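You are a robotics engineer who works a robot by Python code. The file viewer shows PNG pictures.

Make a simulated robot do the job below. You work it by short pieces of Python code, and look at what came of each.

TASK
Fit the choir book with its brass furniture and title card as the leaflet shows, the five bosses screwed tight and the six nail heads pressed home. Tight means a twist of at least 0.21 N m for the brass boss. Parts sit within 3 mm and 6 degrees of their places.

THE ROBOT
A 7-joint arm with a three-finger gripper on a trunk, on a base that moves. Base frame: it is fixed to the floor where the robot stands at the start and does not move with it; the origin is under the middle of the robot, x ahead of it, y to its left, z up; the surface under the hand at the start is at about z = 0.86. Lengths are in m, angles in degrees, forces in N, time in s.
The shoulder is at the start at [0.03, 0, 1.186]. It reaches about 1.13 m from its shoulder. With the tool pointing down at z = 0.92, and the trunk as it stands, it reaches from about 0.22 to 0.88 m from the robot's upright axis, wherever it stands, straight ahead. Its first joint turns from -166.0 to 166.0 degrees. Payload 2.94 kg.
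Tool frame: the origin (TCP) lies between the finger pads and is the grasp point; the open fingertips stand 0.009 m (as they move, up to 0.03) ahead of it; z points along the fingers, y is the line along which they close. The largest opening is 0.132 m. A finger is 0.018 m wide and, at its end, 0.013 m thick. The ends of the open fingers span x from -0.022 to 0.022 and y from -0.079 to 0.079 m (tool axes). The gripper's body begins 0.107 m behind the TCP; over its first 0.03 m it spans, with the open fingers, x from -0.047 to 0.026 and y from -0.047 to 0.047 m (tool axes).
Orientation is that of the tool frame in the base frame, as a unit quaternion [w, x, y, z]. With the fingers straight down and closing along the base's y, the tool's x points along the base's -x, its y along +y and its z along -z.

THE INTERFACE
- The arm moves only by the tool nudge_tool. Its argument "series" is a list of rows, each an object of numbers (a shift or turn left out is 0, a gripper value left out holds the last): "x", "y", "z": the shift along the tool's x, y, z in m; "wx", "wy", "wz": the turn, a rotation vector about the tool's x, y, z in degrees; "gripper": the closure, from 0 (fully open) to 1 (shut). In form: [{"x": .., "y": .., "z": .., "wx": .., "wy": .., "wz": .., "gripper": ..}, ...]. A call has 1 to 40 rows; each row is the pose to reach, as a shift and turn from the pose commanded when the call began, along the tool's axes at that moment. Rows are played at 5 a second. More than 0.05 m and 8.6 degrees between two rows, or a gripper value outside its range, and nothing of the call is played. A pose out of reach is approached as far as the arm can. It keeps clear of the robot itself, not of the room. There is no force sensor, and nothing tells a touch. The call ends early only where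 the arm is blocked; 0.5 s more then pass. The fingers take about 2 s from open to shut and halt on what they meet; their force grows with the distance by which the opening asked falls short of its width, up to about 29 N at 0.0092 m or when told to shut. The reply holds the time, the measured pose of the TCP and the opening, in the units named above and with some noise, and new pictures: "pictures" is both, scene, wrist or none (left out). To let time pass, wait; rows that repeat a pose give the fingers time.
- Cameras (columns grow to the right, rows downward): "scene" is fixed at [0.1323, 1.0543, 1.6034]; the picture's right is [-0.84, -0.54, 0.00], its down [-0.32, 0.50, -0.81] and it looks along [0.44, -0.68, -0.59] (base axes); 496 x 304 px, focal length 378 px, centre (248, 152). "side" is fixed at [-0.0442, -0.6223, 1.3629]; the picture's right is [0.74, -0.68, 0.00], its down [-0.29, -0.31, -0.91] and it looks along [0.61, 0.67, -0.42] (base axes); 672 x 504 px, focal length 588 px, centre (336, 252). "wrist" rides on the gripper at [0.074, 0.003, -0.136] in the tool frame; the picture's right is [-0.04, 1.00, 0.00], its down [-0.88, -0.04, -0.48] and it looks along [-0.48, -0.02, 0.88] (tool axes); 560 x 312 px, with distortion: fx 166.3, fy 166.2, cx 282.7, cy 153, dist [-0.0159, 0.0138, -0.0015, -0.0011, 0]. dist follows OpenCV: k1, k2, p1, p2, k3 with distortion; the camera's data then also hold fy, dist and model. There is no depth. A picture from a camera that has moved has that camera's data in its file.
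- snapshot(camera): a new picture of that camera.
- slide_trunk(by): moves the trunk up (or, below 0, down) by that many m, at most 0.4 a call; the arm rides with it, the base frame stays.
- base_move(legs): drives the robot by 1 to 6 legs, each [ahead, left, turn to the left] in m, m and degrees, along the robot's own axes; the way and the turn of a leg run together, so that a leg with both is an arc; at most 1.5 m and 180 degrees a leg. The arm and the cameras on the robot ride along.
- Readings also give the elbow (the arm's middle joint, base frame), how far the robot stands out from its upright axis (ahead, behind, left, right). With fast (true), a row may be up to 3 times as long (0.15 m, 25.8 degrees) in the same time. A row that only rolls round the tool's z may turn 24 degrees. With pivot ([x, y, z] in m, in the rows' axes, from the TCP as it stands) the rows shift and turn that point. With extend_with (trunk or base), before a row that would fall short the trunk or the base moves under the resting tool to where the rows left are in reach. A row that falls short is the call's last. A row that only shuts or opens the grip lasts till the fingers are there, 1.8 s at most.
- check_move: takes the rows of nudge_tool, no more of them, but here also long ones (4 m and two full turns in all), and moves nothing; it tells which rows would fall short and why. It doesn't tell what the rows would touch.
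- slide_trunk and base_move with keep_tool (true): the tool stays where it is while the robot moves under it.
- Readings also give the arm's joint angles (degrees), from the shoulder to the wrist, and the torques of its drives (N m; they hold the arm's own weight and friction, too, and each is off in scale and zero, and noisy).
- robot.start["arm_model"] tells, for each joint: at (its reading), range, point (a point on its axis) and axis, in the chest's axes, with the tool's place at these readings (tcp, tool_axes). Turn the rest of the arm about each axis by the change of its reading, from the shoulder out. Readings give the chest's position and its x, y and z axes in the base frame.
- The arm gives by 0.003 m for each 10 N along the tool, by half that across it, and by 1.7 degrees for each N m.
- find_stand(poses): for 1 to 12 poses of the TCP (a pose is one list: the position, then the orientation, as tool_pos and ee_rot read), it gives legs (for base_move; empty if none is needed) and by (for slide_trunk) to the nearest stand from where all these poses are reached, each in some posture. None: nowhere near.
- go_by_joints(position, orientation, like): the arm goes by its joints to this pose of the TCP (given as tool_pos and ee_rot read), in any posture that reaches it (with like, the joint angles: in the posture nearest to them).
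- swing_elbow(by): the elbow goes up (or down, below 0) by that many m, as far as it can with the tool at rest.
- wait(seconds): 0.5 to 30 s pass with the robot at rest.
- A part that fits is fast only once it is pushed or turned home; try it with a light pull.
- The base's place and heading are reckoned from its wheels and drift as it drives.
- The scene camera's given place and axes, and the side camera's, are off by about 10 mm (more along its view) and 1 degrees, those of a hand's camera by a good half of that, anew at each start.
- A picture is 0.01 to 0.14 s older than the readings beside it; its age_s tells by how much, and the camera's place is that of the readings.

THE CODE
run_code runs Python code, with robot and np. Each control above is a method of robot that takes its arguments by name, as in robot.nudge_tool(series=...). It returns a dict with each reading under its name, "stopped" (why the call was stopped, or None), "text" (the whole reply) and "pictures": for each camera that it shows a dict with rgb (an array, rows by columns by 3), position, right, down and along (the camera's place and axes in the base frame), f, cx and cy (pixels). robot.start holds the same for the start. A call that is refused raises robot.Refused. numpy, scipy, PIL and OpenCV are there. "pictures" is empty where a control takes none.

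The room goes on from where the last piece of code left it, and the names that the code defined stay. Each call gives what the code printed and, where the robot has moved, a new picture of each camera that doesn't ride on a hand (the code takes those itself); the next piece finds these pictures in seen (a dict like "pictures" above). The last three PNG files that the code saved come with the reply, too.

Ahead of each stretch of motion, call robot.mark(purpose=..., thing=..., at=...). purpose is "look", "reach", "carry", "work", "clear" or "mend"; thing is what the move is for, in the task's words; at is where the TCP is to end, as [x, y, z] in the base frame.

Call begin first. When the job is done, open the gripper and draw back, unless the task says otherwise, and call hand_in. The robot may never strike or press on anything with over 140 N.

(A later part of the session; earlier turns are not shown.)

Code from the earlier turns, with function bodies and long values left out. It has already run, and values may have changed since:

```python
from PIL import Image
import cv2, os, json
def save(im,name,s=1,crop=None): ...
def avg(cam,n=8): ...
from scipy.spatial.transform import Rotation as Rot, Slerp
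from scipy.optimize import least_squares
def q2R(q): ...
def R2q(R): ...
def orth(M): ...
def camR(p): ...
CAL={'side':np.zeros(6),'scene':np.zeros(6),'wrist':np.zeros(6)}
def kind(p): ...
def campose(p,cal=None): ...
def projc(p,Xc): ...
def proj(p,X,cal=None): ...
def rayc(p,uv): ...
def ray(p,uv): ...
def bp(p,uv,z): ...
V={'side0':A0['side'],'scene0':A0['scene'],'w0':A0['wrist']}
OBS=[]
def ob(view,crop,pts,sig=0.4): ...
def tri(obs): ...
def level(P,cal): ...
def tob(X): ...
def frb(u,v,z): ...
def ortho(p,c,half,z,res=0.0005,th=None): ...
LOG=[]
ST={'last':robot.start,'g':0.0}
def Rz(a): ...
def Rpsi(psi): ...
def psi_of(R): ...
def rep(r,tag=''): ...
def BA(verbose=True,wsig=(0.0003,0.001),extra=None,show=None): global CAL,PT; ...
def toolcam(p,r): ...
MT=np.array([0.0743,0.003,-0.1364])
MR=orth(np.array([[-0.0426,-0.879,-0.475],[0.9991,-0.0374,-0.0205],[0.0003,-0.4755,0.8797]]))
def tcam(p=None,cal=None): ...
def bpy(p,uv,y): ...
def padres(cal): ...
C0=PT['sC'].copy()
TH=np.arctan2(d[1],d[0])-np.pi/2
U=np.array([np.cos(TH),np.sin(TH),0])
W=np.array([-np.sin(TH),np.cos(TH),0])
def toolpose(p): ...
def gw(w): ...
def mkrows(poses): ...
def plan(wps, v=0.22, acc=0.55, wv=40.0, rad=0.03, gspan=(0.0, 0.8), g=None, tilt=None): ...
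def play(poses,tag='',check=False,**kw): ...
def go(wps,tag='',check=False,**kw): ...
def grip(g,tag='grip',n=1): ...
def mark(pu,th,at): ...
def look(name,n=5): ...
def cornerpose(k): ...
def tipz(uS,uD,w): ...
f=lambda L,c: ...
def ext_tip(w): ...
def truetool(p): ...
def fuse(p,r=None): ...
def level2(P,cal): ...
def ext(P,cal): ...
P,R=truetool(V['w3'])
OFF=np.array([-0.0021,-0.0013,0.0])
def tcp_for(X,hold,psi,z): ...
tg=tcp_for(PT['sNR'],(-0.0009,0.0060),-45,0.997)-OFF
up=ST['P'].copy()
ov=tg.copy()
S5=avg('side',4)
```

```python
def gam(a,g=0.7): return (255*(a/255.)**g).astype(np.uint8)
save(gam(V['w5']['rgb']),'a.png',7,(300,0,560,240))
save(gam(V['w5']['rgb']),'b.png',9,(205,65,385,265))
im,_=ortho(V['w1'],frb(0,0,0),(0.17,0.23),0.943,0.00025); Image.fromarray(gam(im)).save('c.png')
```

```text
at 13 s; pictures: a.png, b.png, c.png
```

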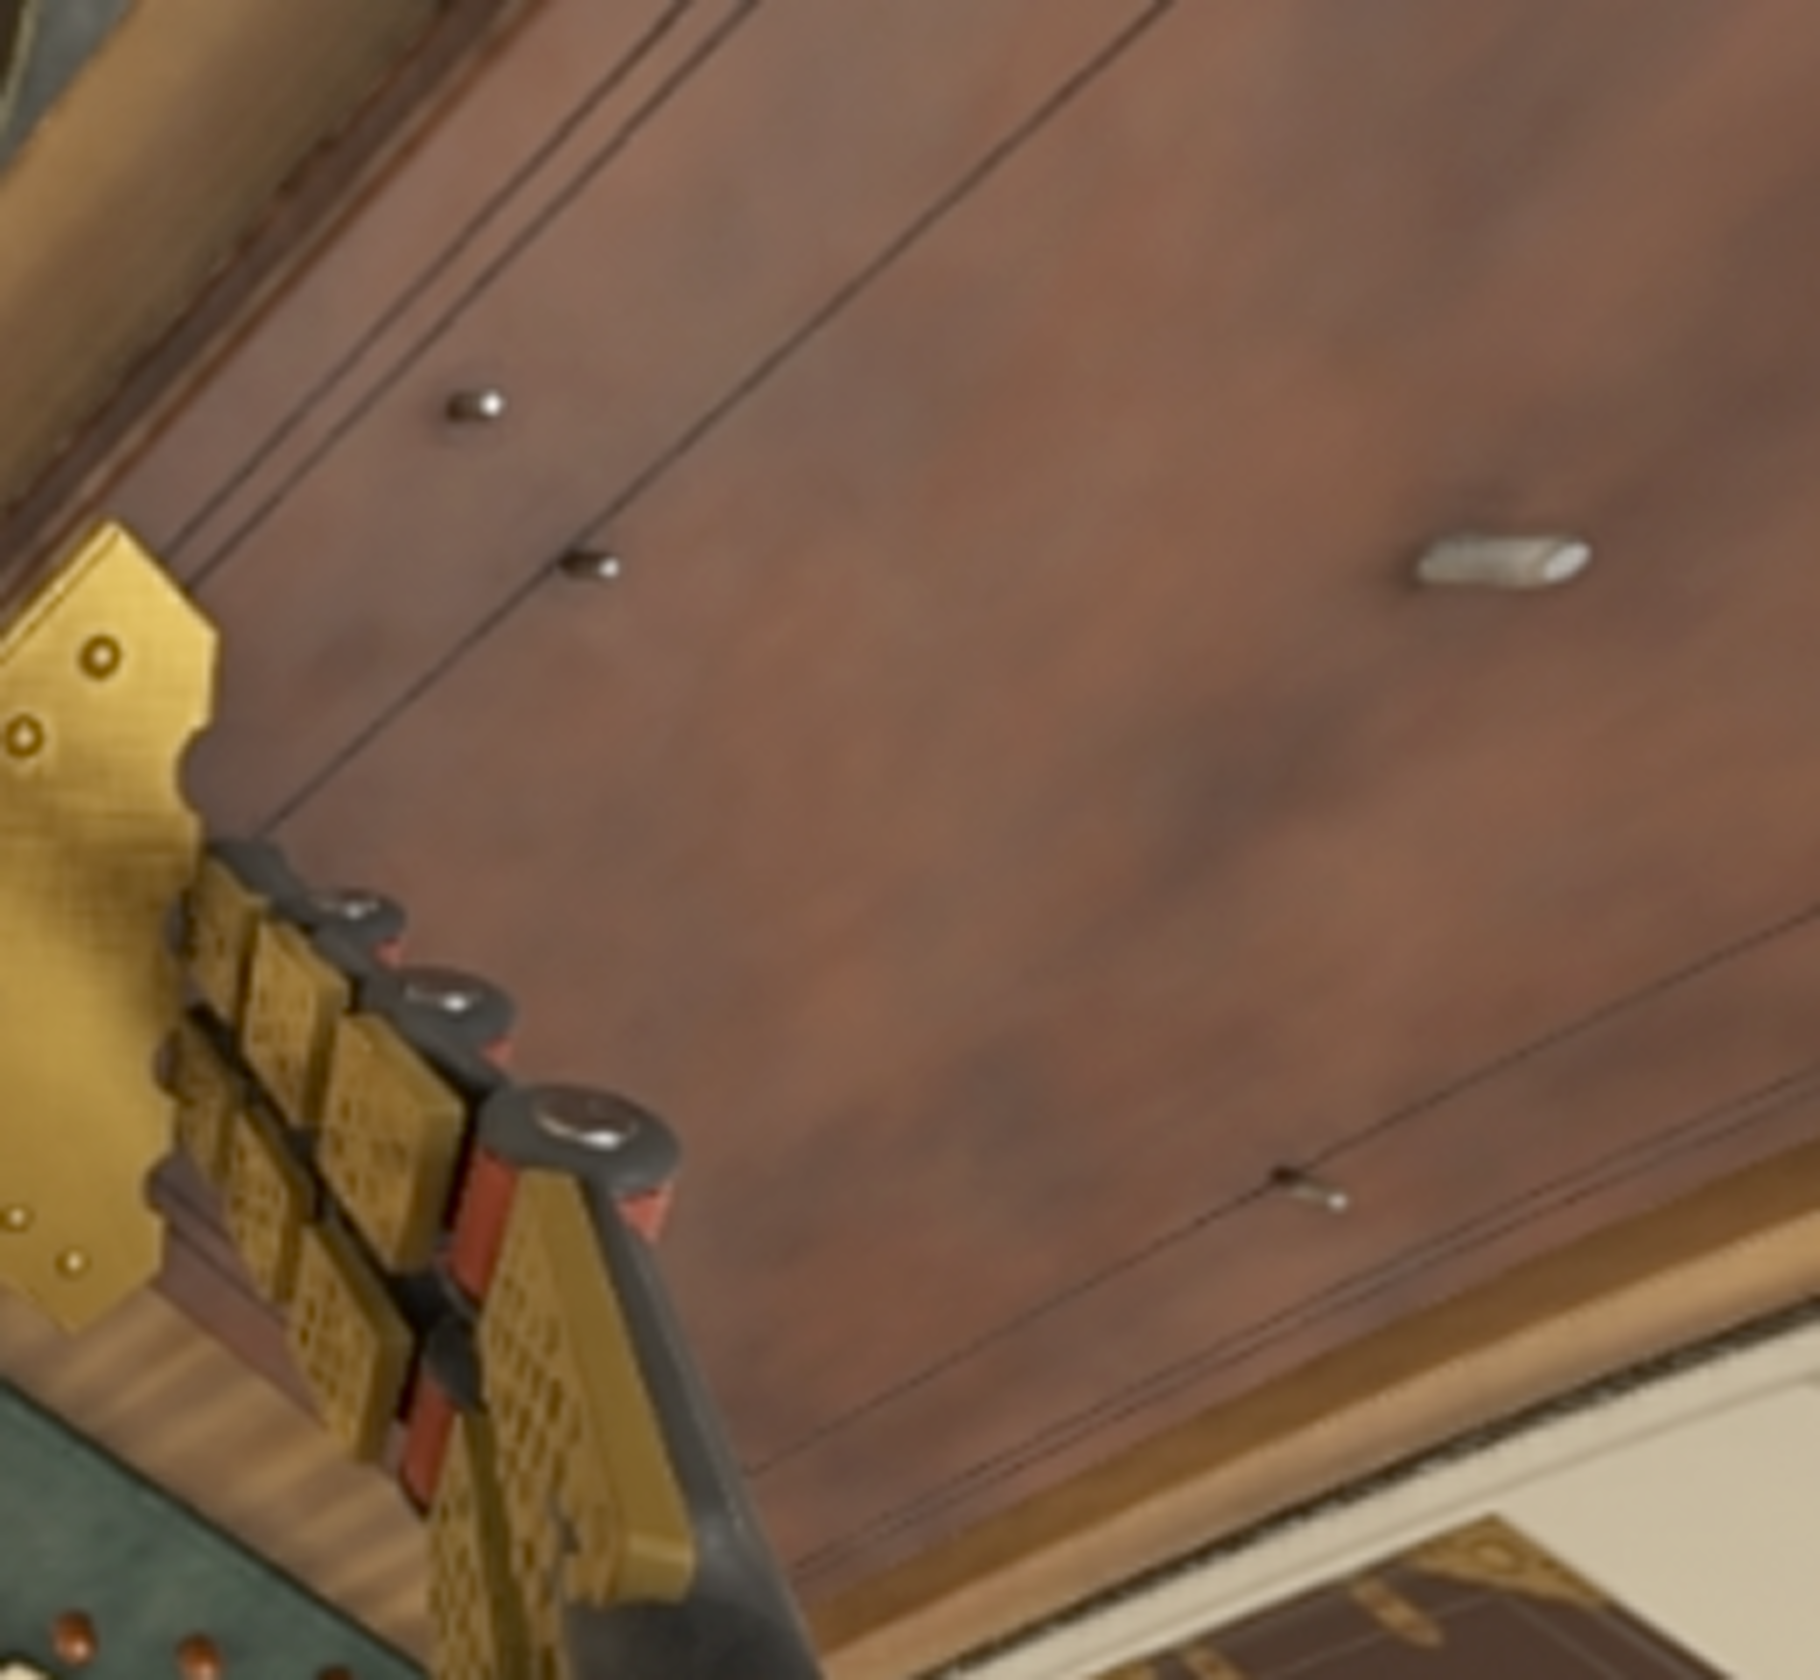

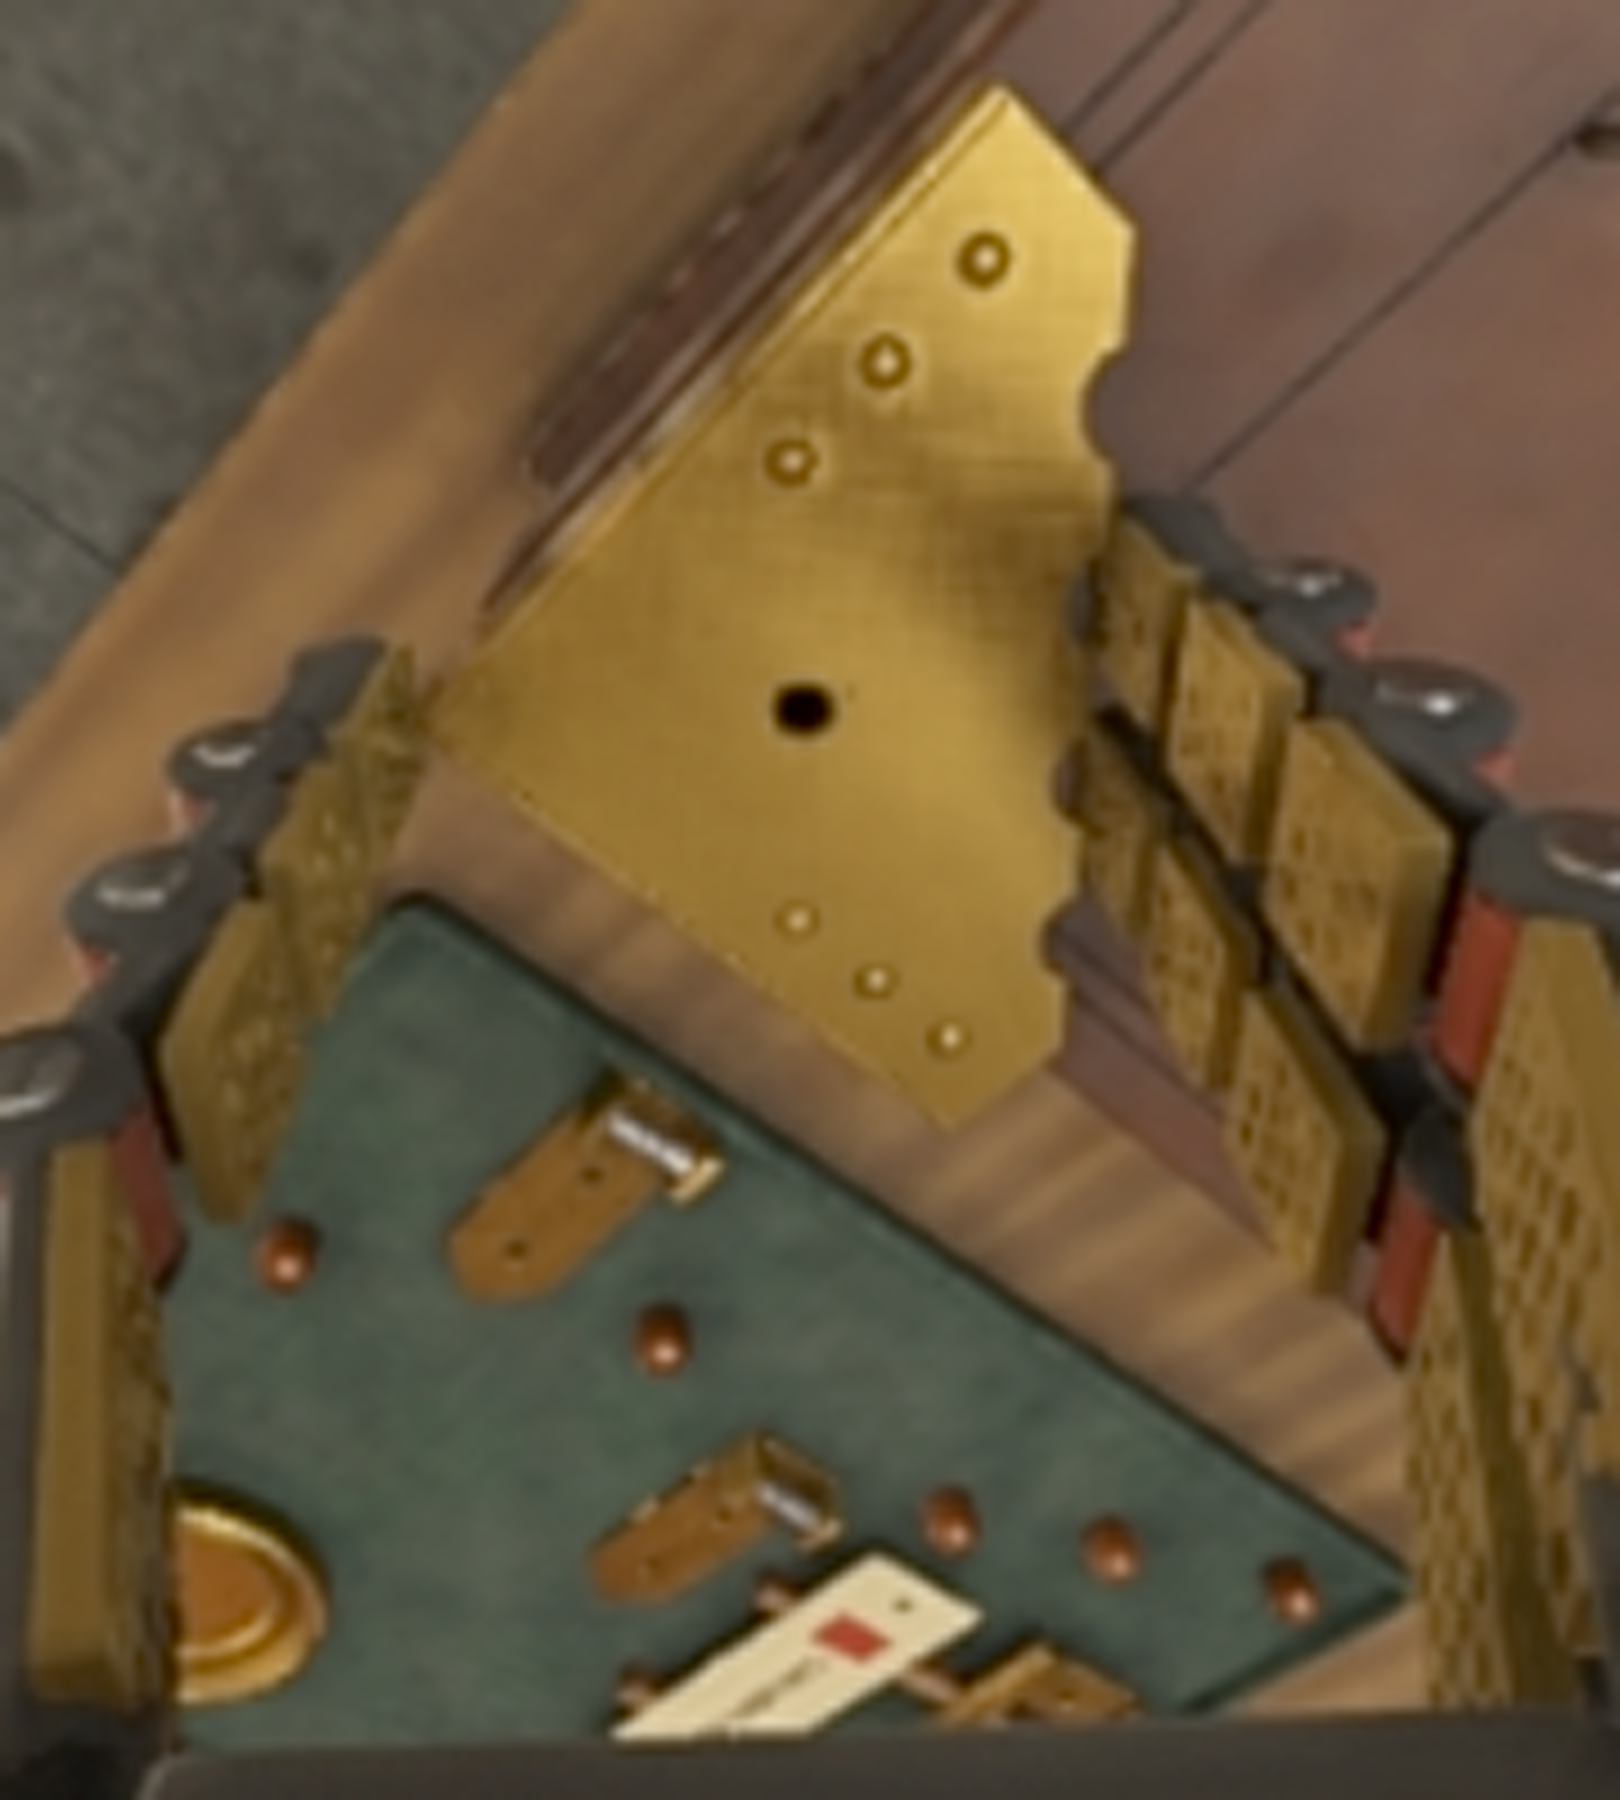

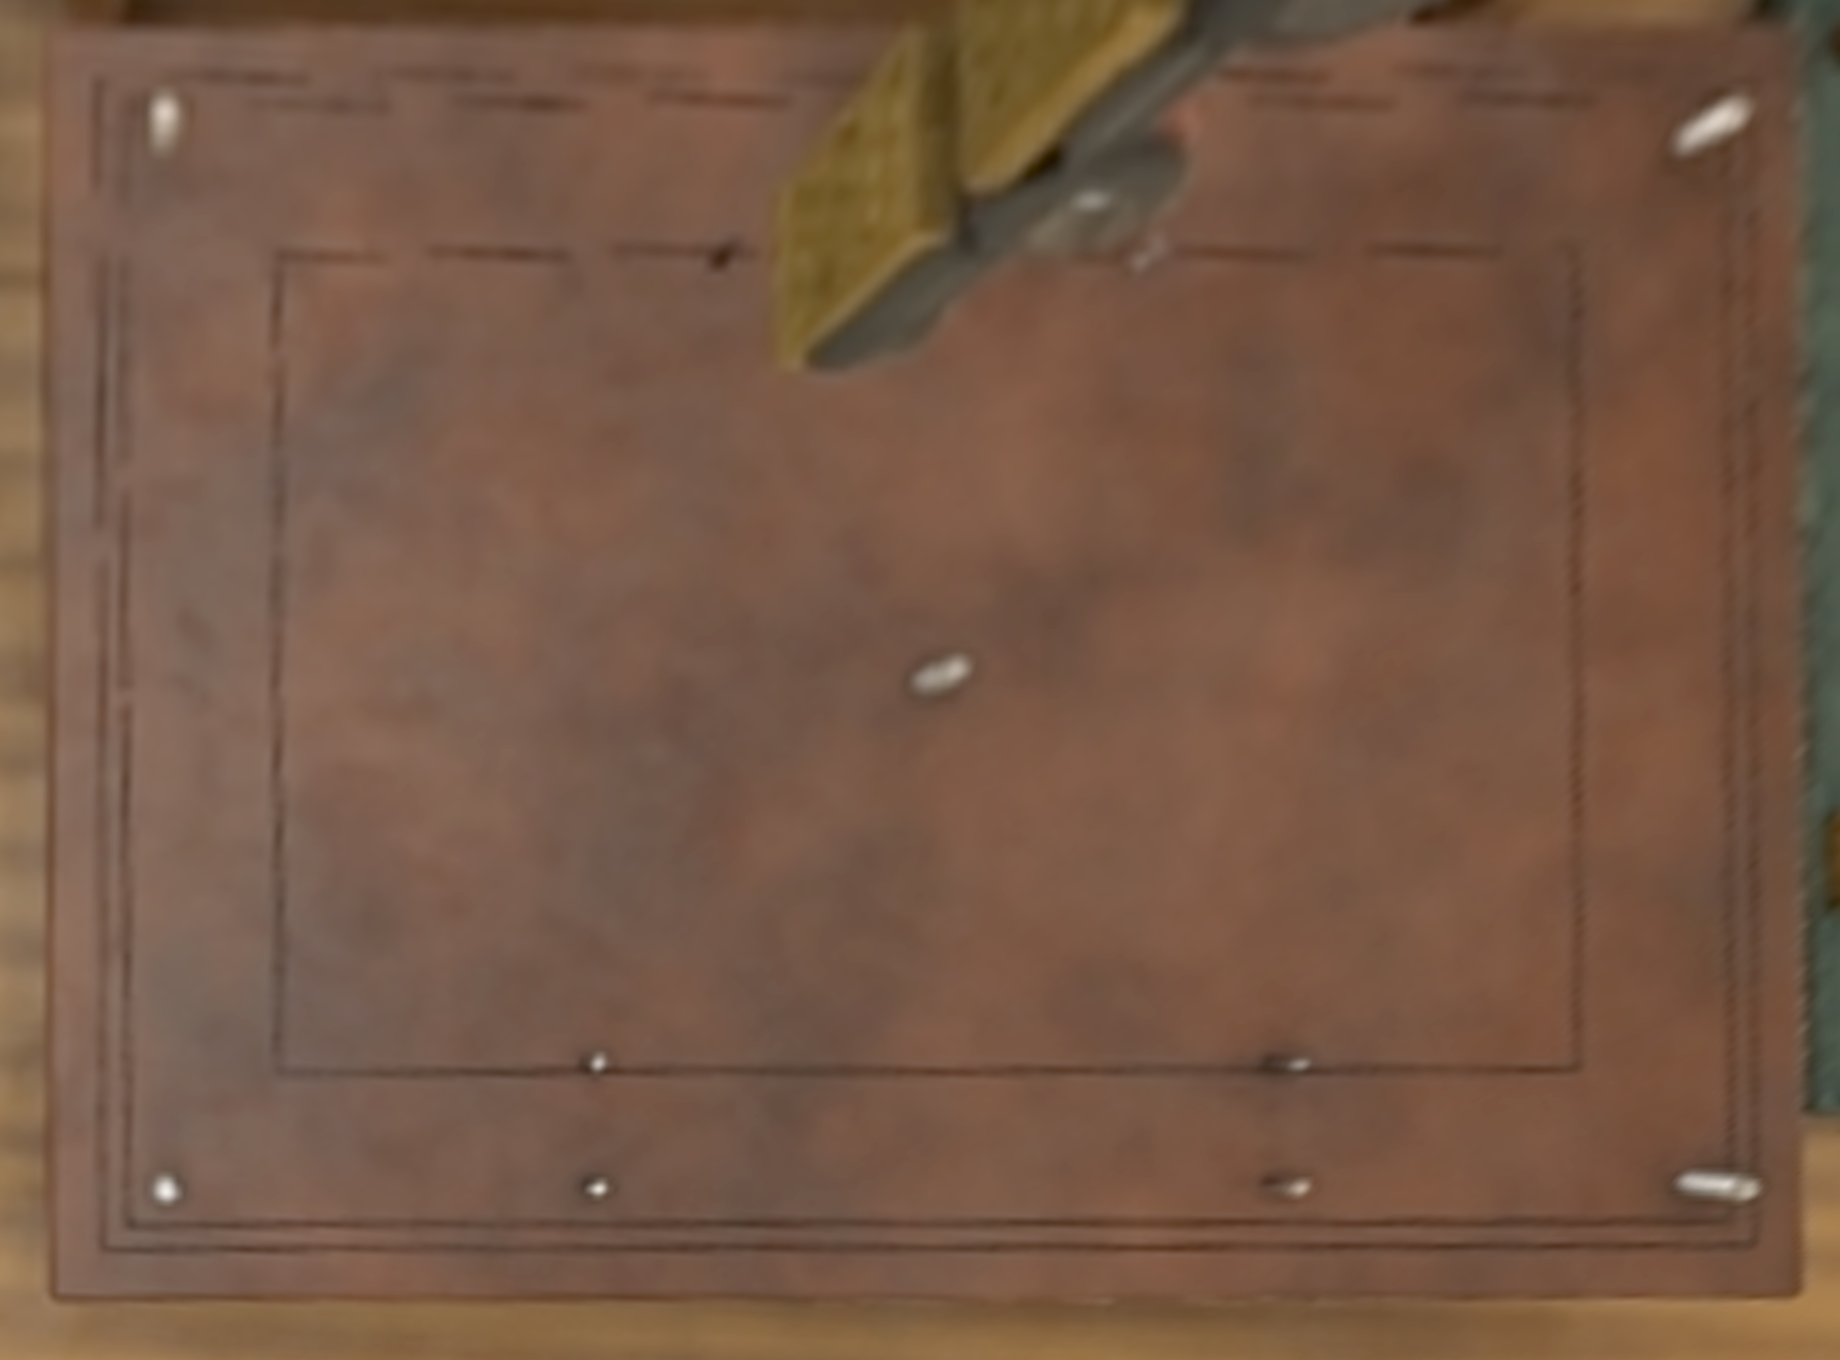

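```python
from scipy.ndimage import map_coordinates, gaussian_filter
ob('w5',(300,0,7),dict(pRN=(474,406),pRF=(588,565),sC=(1503,562),pCR=(1309,1188)),0.3)
ob('w5',(205,65,9),dict(n1=(288,1255),n2=(663,1340),n3=(950,1522),n4=(1112,1550),n5=(1292,1592),c1a=(592,1174),c1b=(516,1248),c2a=(724,1512),c2b=(650,1565),chL=(903,1605),cNL=(876,1552),cFL=(986,1614),fhL=(1066,1694)),0.4)
BK=dict(x=C0[0],y=C0[1]-0.0017,z=0.943,th=TH,uc=0.004,a=0.159,b=0.219,o1=0.013,o2=0.019,o3=0.057,os=0.029,hs=0.013,hp=0.011,pn=-0.1265,pf=-0.0965,pv=0.0855,cu=0.104,cv=0.052)
def b2w(B,uvz):
    uvz=np.asarray(uvz,float); c,s_=np.cos(B['th']),np.sin(B['th'])
    return np.stack([B['x']+c*uvz[...,0]-s_*uvz[...,1],B['y']+s_*uvz[...,0]+c*uvz[...,1],B['z']+uvz[...,2]],-1)
def bookpts(B):
    o={}
    for nm,su,sv in [('NR',-1,-1),('NL',-1,1),('FR',1,-1),('FL',1,1)]:
        for pre,of,z in [('b',0.0005,0),('i',B['o3'],0),('s',B['os'],B['hs']/2)]:
            o[pre+nm]=(B['uc']+su*(B['a']-of),sv*(B['b']-of),z)
    o['sC']=(0,0,B['hs']/2); h=B['hp']/2
    o.update(pRN=(B['pn'],-B['pv'],h),pRF=(B['pf'],-B['pv'],h),pLN=(B['pn'],B['pv'],h),pLF=(B['pf'],B['pv'],h),pCL=(B['cu'],B['cv'],h),pCR=(B['cu'],-B['cv'],h))
    k=list(o); return dict(zip(k,b2w(B,[o[n] for n in k])))
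def lineval(B):
    L=[]
    for of in [B['o1'],B['o2'],B['o3']]: L+=[B['uc']-(B['a']-of),B['uc']+(B['a']-of),-(B['b']-of),B['b']-of]
    return np.array(L)
def findlines(p,sr=1.6,con=0.07):
    rgb=p['rgb'].astype(float); G=np.log(rgb.sum(2)+10); Hh,Ww=G.shape; out=[]; LV=lineval(BK)
    for li in range(12):
        of=[BK['o1'],BK['o2'],BK['o3']][li//4]; isu=li%4<2
        t=np.arange(-(BK['b']-of)+0.004,BK['b']-of-0.004,0.0005) if isu else BK['uc']+np.arange(-(BK['a']-of)+0.004,BK['a']-of-0.004,0.0005)
        q=np.stack([np.full_like(t,LV[li]),t,0*t] if isu else [t,np.full_like(t,LV[li]),0*t],-1)
        X=b2w(BK,q); R,tt=campose(p); Xc=(X-tt)@R
        ok=(Xc[:,2]>0.03)&(np.hypot(Xc[:,0],Xc[:,1])<1.9*Xc[:,2])
        if ok.sum()<5: continue
        uv=proj(p,X); tg=np.gradient(uv,axis=0); sp=np.linalg.norm(tg,axis=1); tg/=sp[:,None]
        uv2=proj(p,b2w(BK,q+([0.001,0,0] if isu else [0,0.001,0]))); nn=np.stack([-tg[:,1],tg[:,0]],-1); pxmm=np.abs(((uv2-uv)*nn).sum(1))
        last=None
        for i in np.where(ok&(uv[:,0]>6)&(uv[:,0]<Ww-6)&(uv[:,1]>5)&(uv[:,1]<Hh-5))[0]:
            if last is not None and np.linalg.norm(uv[i]-last)<4: continue
            if li<8 and pxmm[i]<0.5: continue
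            last=uv[i]; ss=np.arange(-4,4.01,0.1); al=np.arange(-2,2.1,0.5)
            g=uv[i]+ss[:,None,None]*nn[i]+al[None,:,None]*tg[i]-0.5
            pr=map_coordinates(G,[g[...,1],g[...,0]],order=1,mode='nearest').mean(1)
            col=np.array([map_coordinates(rgb[...,c],[g[10:71:6,:,1],g[10:71:6,:,0]],order=1,mode='nearest').mean(1) for c in range(3)])
            rg=col[0]/(col[1]+1); gb=(col[1]-col[2])/(col[0]+1)
            if rg.min()<1.17 or gb.max()>0.27: continue
            pr=gaussian_filter(pr,4); D=0.5*(pr[:-30]+pr[30:])-pr[15:-15]; s2=ss[15:-15]
            lim=min(sr,pxmm[i]*3) if li<8 else sr
            m=np.abs(s2)<=lim; j=np.where(m)[0][np.argmax(D[m])]
            if D[j]<con or abs(s2[j])>lim-0.11 or abs(pr[j]-pr[j+30])>1.2*D[j]+0.05: continue
            dj=0.5*(D[j-1]-D[j+1])/(D[j-1]-2*D[j]+D[j+1]-1e-12)
            out.append((li,*(uv[i]+(s2[j]+0.1*dj)*nn[i]),pxmm[i]))
    out=np.array(out).reshape(-1,4); p['lines']=out; p['lrays']=rayc(p,out[:,1:3]); return out
def lineres(p,B,cal=None,sig=0.3):
    L=p['lines']
    if len(L)==0: return np.zeros(0)
    R,t=campose(p,cal); d=p['lrays']@R.T; X=t+d*((B['z']-t[2])/d[:,2])[:,None]
    c,s_=np.cos(B['th']),np.sin(B['th']); dx,dy=X[:,0]-B['x'],X[:,1]-B['y']; li=L[:,0].astype(int)
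    val=np.where(li%4<2,c*dx+s_*dy,-s_*dx+c*dy)
    return (val-lineval(B)[li])*1000*L[:,3]/sig
def BA2(show=(),wsig=(0.0007,0.0015),nfev=25):
    global CAL,PT,BK
    bn=set(bookpts(BK)); cnt={}
    for o in OBS: cnt[o[1]]=cnt.get(o[1],0)+1
    names=sorted(n for n in cnt if cnt[n]>=2 and n not in bn)
    obs=[o for o in OBS if o[1] in bn or cnt[o[1]]>=2]
    X0=np.array([PT[n] if n in PT else tri([(V[v],uv) for v,m,uv,s in obs if m==n]) for n in names])
    wv=[v for v in V if kind(V[v])=='wrist' and (any(o[0]==v for o in obs) or len(V[v].get('lines',[]))>10)]
    alln=names+list(bookpts(BK)); bk=list(BK)
    byv={v:([alln.index(o[1]) for o in obs if o[0]==v],np.array([o[2] for o in obs if o[0]==v]),np.array([o[3]*(2 if o[1][0]=='b' else 1) for o in obs if o[0]==v])) for v in {o[0] for o in obs}}
    n0=18+len(bk)
    def unpack(x):
        cal={'side':x[0:6],'scene':x[6:12],'wrist':x[12:18]}
        for i,v in enumerate(wv): V[v]['adj']=x[n0+6*i:n0+6+6*i].copy()
        B=dict(zip(bk,x[18:n0]))
        return cal,B,np.vstack([x[n0+6*len(wv):].reshape(-1,3),list(bookpts(B).values())])
    def res(x):
        cal,B,X=unpack(x); r=[]
        for v,(idx,uv,s) in byv.items(): r.append(((proj(V[v],X[idx],cal)-uv)/s[:,None]).ravel())
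        for v in wv:
            if 'lines' in V[v]: r.append(lineres(V[v],B,cal))
        for c in ['side','scene']: r.append(cal[c]/np.array([.012,.012,.015,.015,.015,.015]))
        r.append(cal['wrist']/np.array([.004,.004,.006,.007,.007,.007]))
        for v in wv: r.append(V[v]['adj']/(np.array([.01,.01,.001,.003,.003,.02]) if v=='w0' else np.array([wsig[0]]*3+[wsig[1]]*3)))
        r.append(np.array(ext(dict(zip(alln,X)),cal)))
        return np.concatenate(r)
    x0=np.concatenate([CAL['side'],CAL['scene'],CAL['wrist'],[BK[k] for k in bk]]+[V[v].get('adj',np.zeros(6)) for v in wv]+[X0.ravel()])
    s=least_squares(res,x0,loss='soft_l1',f_scale=1.5,x_scale=0.001,max_nfev=nfev)
    CAL,BK,X=unpack(s.x); PT=dict(zip(alln,X))
    sd=np.sqrt(np.diag(np.linalg.inv(s.jac.T@s.jac)))
    if show is not None:
        for i,c in enumerate(['side','scene','wrist']): print(c,CAL[c],sd[6*i:6*i+6])
        print({k:(round(float(BK[k])*1000,2),round(float(sd[18+i])*1000,2)) for i,k in enumerate(bk)})
        for v in wv: print(v,np.round(V[v]['adj']*1000,1),len(V[v].get('lines',[])),np.round(np.std(lineres(V[v],BK,sig=1)),2) if len(V[v].get('lines',[])) else '')
        for i,n in enumerate(alln):
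            e=[(v,np.round(proj(V[v],PT[n])-uv,1).tolist()) for v,m,uv,_ in obs if m==n and np.abs(proj(V[v],PT[n])-uv).max()>0.8]
            if any(n.startswith(a) for a in show) or e: print(n,tob(PT[n]),e)
BA2(show=None,nfev=10)
for it in range(2):
    for v in ['w0','w1','w2','w5']: findlines(V[v])
    BA2(show=() if it else None,nfev=12)
def showlines(p,name,s=3):
    a=cv2.resize(gam(p['rgb']),None,fx=s,fy=s,interpolation=cv2.INTER_CUBIC)
    for li,x,y,_ in p['lines']: cv2.circle(a,(int(x*s),int(y*s)),2,[(0,255,0),(0,255,255),(255,255,0)][int(li)//4],-1)
    Image.fromarray(a).save(name)
showlines(V['w5'],'a.png')
```

```text
Traceback (most recent call last):
  File "code21", line 93, in <module>
    BA2(show=None,nfev=10)
    ~~~^^^^^^^^^^^^^^^^^^^
  File "code21", line 85, in BA2
    sd=np.sqrt(np.diag(np.linalg.inv(s.jac.T@s.jac)))
                       ~~~~~~~~~~~~~^^^^^^^^^^^^^^^
numpy.linalg.LinAlgError: Singular matrix
at 13 s; pictures: none, as the robot has not moved
```

```python
print(BK)
BK['o1']=0.013;BK['o2']=0.019
_inv=np.linalg.inv
for it in range(3):
    for v in ['w0','w1','w2','w5']: print(v,len(findlines(V[v])),end=' ')
    BA2(show=() if it==2 else None,nfev=12)
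def showlines(p,name,s=3):
    a=cv2.resize(gam(p['rgb']),None,fx=s,fy=s,interpolation=cv2.INTER_CUBIC)
    for li,x,y,_ in p['lines']: cv2.circle(a,(int(x*s),int(y*s)),2,[(0,255,0),(0,255,255),(255,255,0)][int(li)//4],-1)
    Image.fromarray(a).save(name)
showlines(V['w5'],'a.png')
```

```text
{'x': np.float64(0.6467375528671055), 'y': np.float64(0.19717509029624042), 'z': np.float64(0.9431274430551569), 'th': np.float64(-0.30238105004601973), 'uc': np.float64(0.0043370012183230645), 'a': np.float64(0.15918974445416567), 'b': np.float64(0.2190867384658145), 'o1': np.float64(0.013000000000000001), 'o2': np.float64(0.019), 'o3': np.float64(0.057291028117390834), 'os': np.float64(0.028987490723297156), 'hs': np.float64(0.01351933668324171), 'hp': np.float64(0.010730610345949295), 'pn': np.float64(-0.12613429545578722), 'pf': np.float64(-0.09616577886206255), 'pv': np.float64(0.08545613735047473), 'cu': np.float64(0.10397065803616162), 'cv': np.float64(0.05211504989211406)}
w0 74 w1 253 w2 220 w5 131 w0 74 w1 255 w2 221 w5 130 w0 74 w1 255 w2 221 w5 130 side [-0.0027  0.0112 -0.0157  0.0107  0.0121  0.0096] [0.0024 0.002  0.0029 0.0015 0.0019 0.0014]
scene [-0.005  -0.0118 -0.0032 -0.0041  0.0126  0.0104] [0.0026 0.0027 0.0025 0.0021 0.0022 0.0017]
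wrist [-0.0071  0.      0.0006 -0.0017  0.0083  0.004 ] [0.0003 0.0006 0.0009 0.0011 0.0012 0.0016]
{'x': (645.77, 0.69), 'y': (196.89, 0.58), 'z': (943.15, 1.14), 'th': (-304.2, 1.66), 'uc': (4.62, 0.35), 'a': (159.39, 0.46), 'b': (219.52, 0.54), 'o1': (13.08, 0.34), 'o2': (19.12, 0.34), 'o3': (57.2, 0.35), 'os': (29.06, 0.37), 'hs': (13.08, 0.48), 'hp': (10.47, 0.54), 'pn': (-126.01, 0.45), 'pf': (-96.09, 0.45), 'pv': (85.33, 0.24), 'cu': (104.27, 0.61), 'cv': (52.38, 0.32)}
w0 [ 0.4 -6.5  0.3 -0.4  0.4 -9. ] 74 0.14
w1 [-0.8  0.  -0.   0.7 -0.1  0.7] 255 0.12
w2 [ 0.1  0.5 -0.3 -0.   0.2  0.6] 221 0.12
w3 [ 0.2 -0.6  0.3 -0.1 -0.2 -0.4] 0 
w5 [ 0.4  0.1 -0.1 -0.1  0.  -0.7] 130 0.13
bNR [-0.1555 -0.221   0.9432] [('w1', [-1.0, 0.5])]
bNL [-0.1553  0.217   0.9432] [('side0', [0.4, -1.1]), ('scene0', [-0.9, 0.6])]
iFR [ 0.1056 -0.1644  0.9432] [('w1', [-1.0, 0.1])]
bFL [0.1625 0.2169 0.9432] [('side0', [2.2, -0.4]), ('w0', [-0.5, 1.0])]
iFL [0.1058 0.1602 0.9432] [('side0', [-0.8, -0.1])]
pCL [0.1032 0.0503 0.9484] [('w0', [0.5, 0.9])]
at 13 s; pictures: a.png
```

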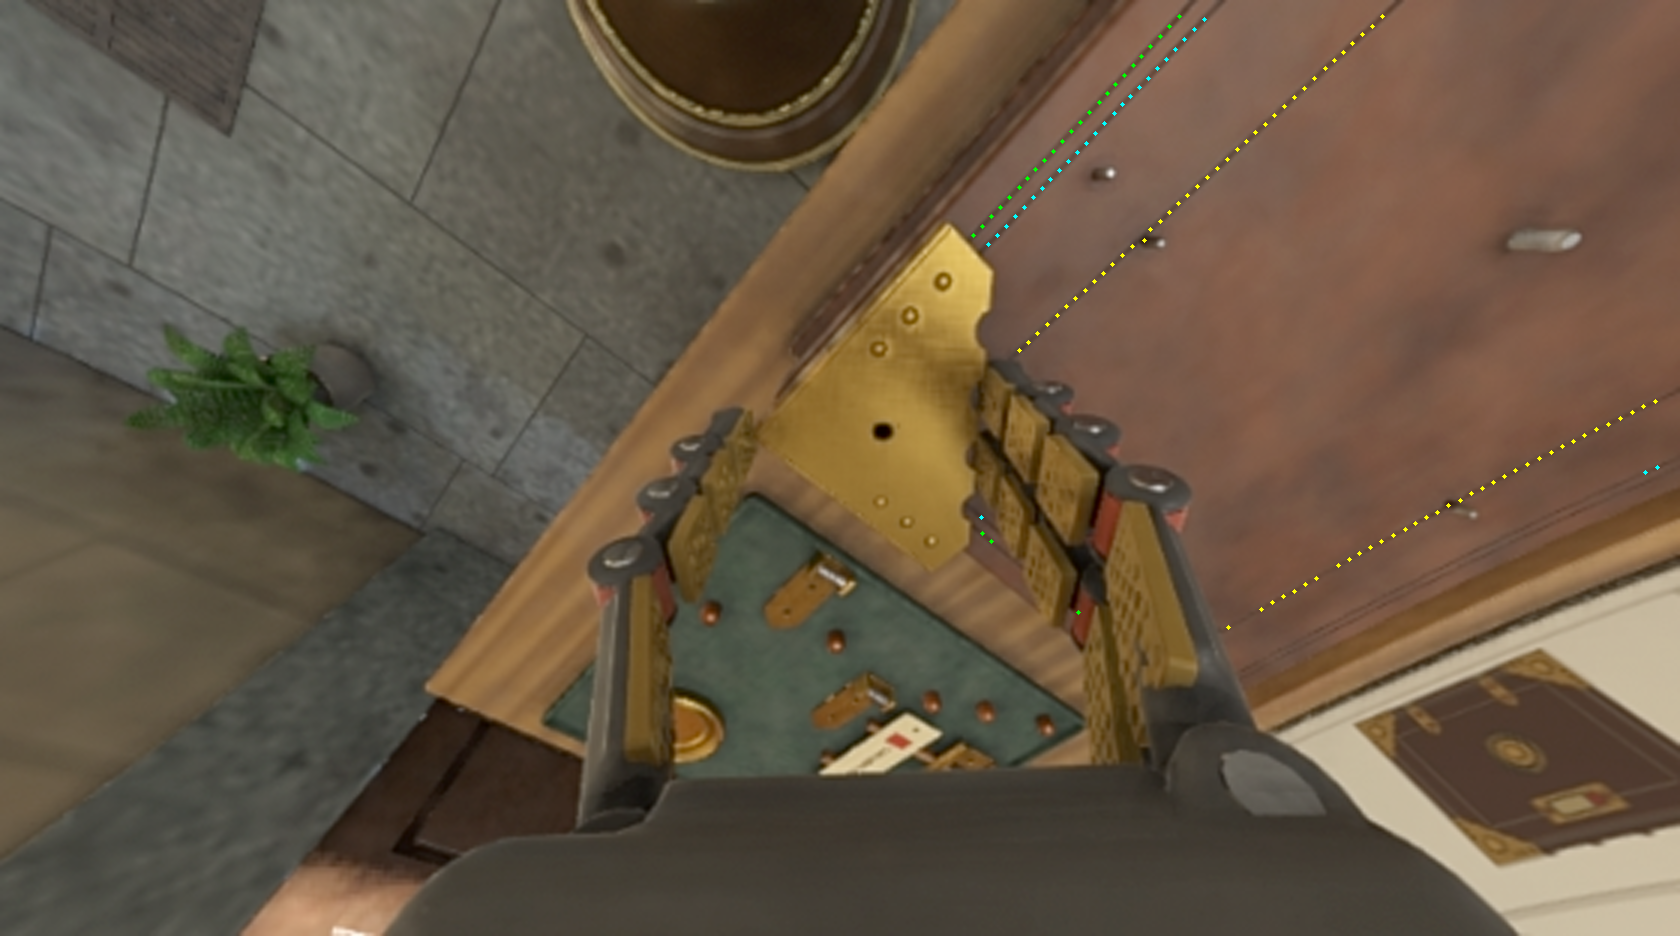

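```python
def setframe():
    global C0,TH,U,W
    ps_abs=ST['psi']+np.degrees(TH)
    C0=np.array([BK['x'],BK['y'],BK['z']]);TH=BK['th'];U=np.array([np.cos(TH),np.sin(TH),0]);W=np.array([-np.sin(TH),np.cos(TH),0])
    ST['psi']=ps_abs-np.degrees(TH)
setframe()
h,ang,n=cornerpose('k2'); Rk=Rz(ang)
KM={s_:Rk.T@(tob(PT['k2'+s_])-h) for s_ in ['','t','a','b','r1','r2','r3','r4','r5','r6']}
print({k:np.round(v*1000,2) for k,v in KM.items()})
def sym(a,b):
    m=0.5*(KM[a]+KM[b]*[1,-1,1]); m[2]=0; KM[a]=m; KM[b]=m*[1,-1,1]
for a,b in [('a','b'),('r1','r6'),('r2','r5'),('r3','r4'),('t','t')]: sym(a,b)
def pnp(p,model,obs,X0,yaw0,tsig=0.02,zsig=None,sig=0.2):
    ks=list(obs); M=np.array([model[k] for k in ks]); uv=np.array([obs[k] for k in ks])
    def pose(x): return x[:3],Rot.from_rotvec([x[4],x[5],0]).as_matrix()@Rz(np.degrees(x[3]+TH))
    def res(x):
        t,R=pose(x); r=list(((proj(p,t+M@R.T)-uv)/sig).ravel())+list(x[4:6]/tsig)
        if zsig: r.append((x[2]-X0[2])/zsig)
        return r
    s=least_squares(res,np.r_[X0,np.radians(yaw0),0,0],x_scale=0.001,loss='soft_l1',f_scale=1.5)
    t,R=pose(s.x); print('pnp',tob(t),'yaw',round(np.degrees(s.x[3]),2),'tilt',np.round(np.degrees(s.x[4:6]),2),'rms px',round(float(np.std(s.fun[:2*len(ks)])*sig),2))
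    return t,R,np.degrees(s.x[3])
def cr(d,c): return {k:(c[0]+a/c[2],c[1]+b/c[2]) for k,(a,b) in d.items()}
o=cr({'':(803,709),'r1':(984,259),'r2':(885,362),'r3':(791,460),'r4':(798,918),'r5':(876,978),'r6':(949,1036),'a':(999,83),'b':(948,1132)},(205,65,9))
t,R,yaw=pnp(V['w5'],KM,o,PT['sNR']+[0,0,0.025],-135)
print('stud',tob(PT['sNR']),'hole-stud mm',(tob(t)-tob(PT['sNR']))*1000)
P,Rt=truetool(V['w5']); print('hole in tool',Rt.T@(t-P)*1000,'true-cmd',(P-ST['P'])*1000)
print('side check',proj(V['side0'],t),(220+563/9,160+799/9))
```

```text
{'': array([0., 0., 0.]), 't': array([46.12, -0.26,  0.08]), 'a': array([-19.68, -65.81,  -0.02]), 'b': array([-19.68,  66.66,   0.07]), 'r1': array([-18.77, -49.2 ,  -0.05]), 'r2': array([ -8.83, -39.28,  -0.05]), 'r3': array([  1.1 , -29.28,  -0.02]), 'r4': array([ 1.  , 29.48, -0.03]), 'r5': array([-8.88, 39.33, -0.01]), 'r6': array([-18.88,  49.37,   0.05])}
pnp [-0.1238 -0.1913  0.9718] yaw -135.18 tilt [-0.78  0.47] rms px 0.19
stud [-0.1257 -0.1905  0.9497] hole-stud mm [ 1.8901 -0.8458 22.1427]
hole in tool [-1.4764  6.5    23.7646] true-cmd [-2.5611 -2.295  -1.4095]
side check [283.4595 250.0008] (282.55555555555554, 248.77777777777777)
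at 13 s; pictures: none, as the robot has not moved
```

```python
P3,R3=truetool(V['w3']); print('w3 hole in tool',R3.T@(PT['k2']-P3)*1000, R3[:,2], Rt[:,2])
o3={k[2:]:uv for v,k,uv,_ in OBS if v=='w3' and k.startswith('k2')}
for k in o: print(k,np.round(np.array(o[k])-o3[k],2))
t3,_,_=pnp(V['w3'],KM,o3,PT['k2'],-66); print(R3.T@(t3-P3)*1000)
t,R,yaw=pnp(V['w5'],KM,o,PT['sNR']+[0,0,0.025],-135,tsig=0.002)
print('hole-stud mm',(tob(t)-tob(PT['sNR']))*1000,Rt.T@(t-P)*1000)
X=tri([(V['w5'],o['']),(V['side0'],(220+563/9,160+799/9))]); print((tob(X)-tob(PT['sNR']))*1000,proj(V['side0'],X),proj(V['w5'],X),o[''])
print(proj(V['side0'],PT['sNR']),[uv for v,k,uv,_ in OBS if v=='side0' and k=='sNR'])
```

```text
w3 hole in tool [-0.9987  5.8697 21.5529] [ 0.0009 -0.0019 -1.    ] [ 0.001   0.0022 -1.    ]
 [ 0.37 -0.22]
r1 [ 0.48 -0.22]
r2 [ 0.48 -0.35]
r3 [ 0.46 -0.46]
r4 [ 0.38 -0.57]
r5 [ 0.48 -0.62]
r6 [ 0.3  -0.75]
a [0.   0.37]
b [ 0.05 -1.08]
pnp [-0.0154  0.3345  0.8771] yaw -66.28 tilt [ 0.05 -0.56] rms px 0.1
[-1.2948  5.9248 22.2687]
pnp [-0.124  -0.1913  0.9722] yaw -135.09 tilt [-0.02 -0.  ] rms px 0.21
hole-stud mm [ 1.7489 -0.8062 22.5081] [-1.3482  6.4285 23.3994]
[ 0.845  -0.4205 24.464 ] [282.6959 248.7039] [294.0828 143.5789] (294.22222222222223, 143.77777777777777)
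[282.7357 262.464 ] [array([282.6, 262.6])]
at 13 s; pictures: none, as the robot has not moved
```

```python
def dmove(du,dv,dz,dpsi=0,tag='',**kw):
    kw.setdefault('v',0.06); kw.setdefault('acc',0.15)
    return go([(ST['P']+du*U+dv*W+np.array([0,0,dz]),ST['psi']+dpsi)],tag,**kw)
def locate(p,its=2,sig=(0.0012,0.002),pts=None,sr0=3.0):
    p['adj']=p.get('adj',np.zeros(6))
    for it in range(its+1):
        findlines(p,sr=sr0 if it==0 else 1.3)
        def res(x):
            p['adj']=x; r=[lineres(p,BK,sig=0.25),x/np.array([sig[0]]*3+[sig[1]]*3)]
            if pts: r.append(((proj(p,np.array([PT[k] for k in pts]))-np.array(list(pts.values())))/0.25).ravel())
            return np.concatenate(r)
        s=least_squares(res,p['adj'],x_scale=0.001,loss='soft_l1',f_scale=1.2); p['adj']=s.x
    sd=np.sqrt(np.diag(np.linalg.inv(s.jac.T@s.jac))); li=p['lines'][:,0].astype(int)
    P,R=truetool(p)
    print('locate n_u',int((li%4<2).sum()),'n_v',int((li%4>=2).sum()),'rms',np.round(np.std(lineres(p,BK,sig=1)),2),'adj',np.round(s.x*1000,1),'sd',np.round(sd[:3]*1000,2),'tcp',tob(P),'psi',round(psi_of(R),2),'true-cmd',np.round((P-p['cmdP'])*1000,1))
    return P,R
dmove(-0.00115,0.00055,-0.0145,0.1,'lower k2')
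p=look('w6'); fuse(p); locate(p)
save(gam(p['rgb']),'a.png',9,(225,55,385,215))
S6=avg('side',4); save(gam(S6['rgb']),'b.png',11,(240,220,340,300))
```

```text
lower k2 t=14.4 book=[-0.1282 -0.1936  0.982 ] psi=-45.09 w=0.0796 stop=None err_mm=[ 0.  -2.3 -0.5] rot=[ 0.1  -0.06 -0.21]
   q [26.6, -3.1, 32.2, 120.0, 0.4, 30.9, 17.9] tq [-1.3, -10.76, -22.09, -8.0, 0.52, 0.12, 0.05]
w6 campose-cmd mm [-2.05 -2.15  0.49] rot [ 0.14 -0.09 -0.21]
locate n_u 122 n_v 6 rms 0.1 adj [ 0.2  0.6  0.2  2.   0.7 -0.6] sd [0.12 0.44 0.33] tcp [-0.1294 -0.193   0.9825] psi -45.12 true-cmd [-1.  -1.4 -0. ]
at 14 s; pictures: scene, side, a.png, b.png
```

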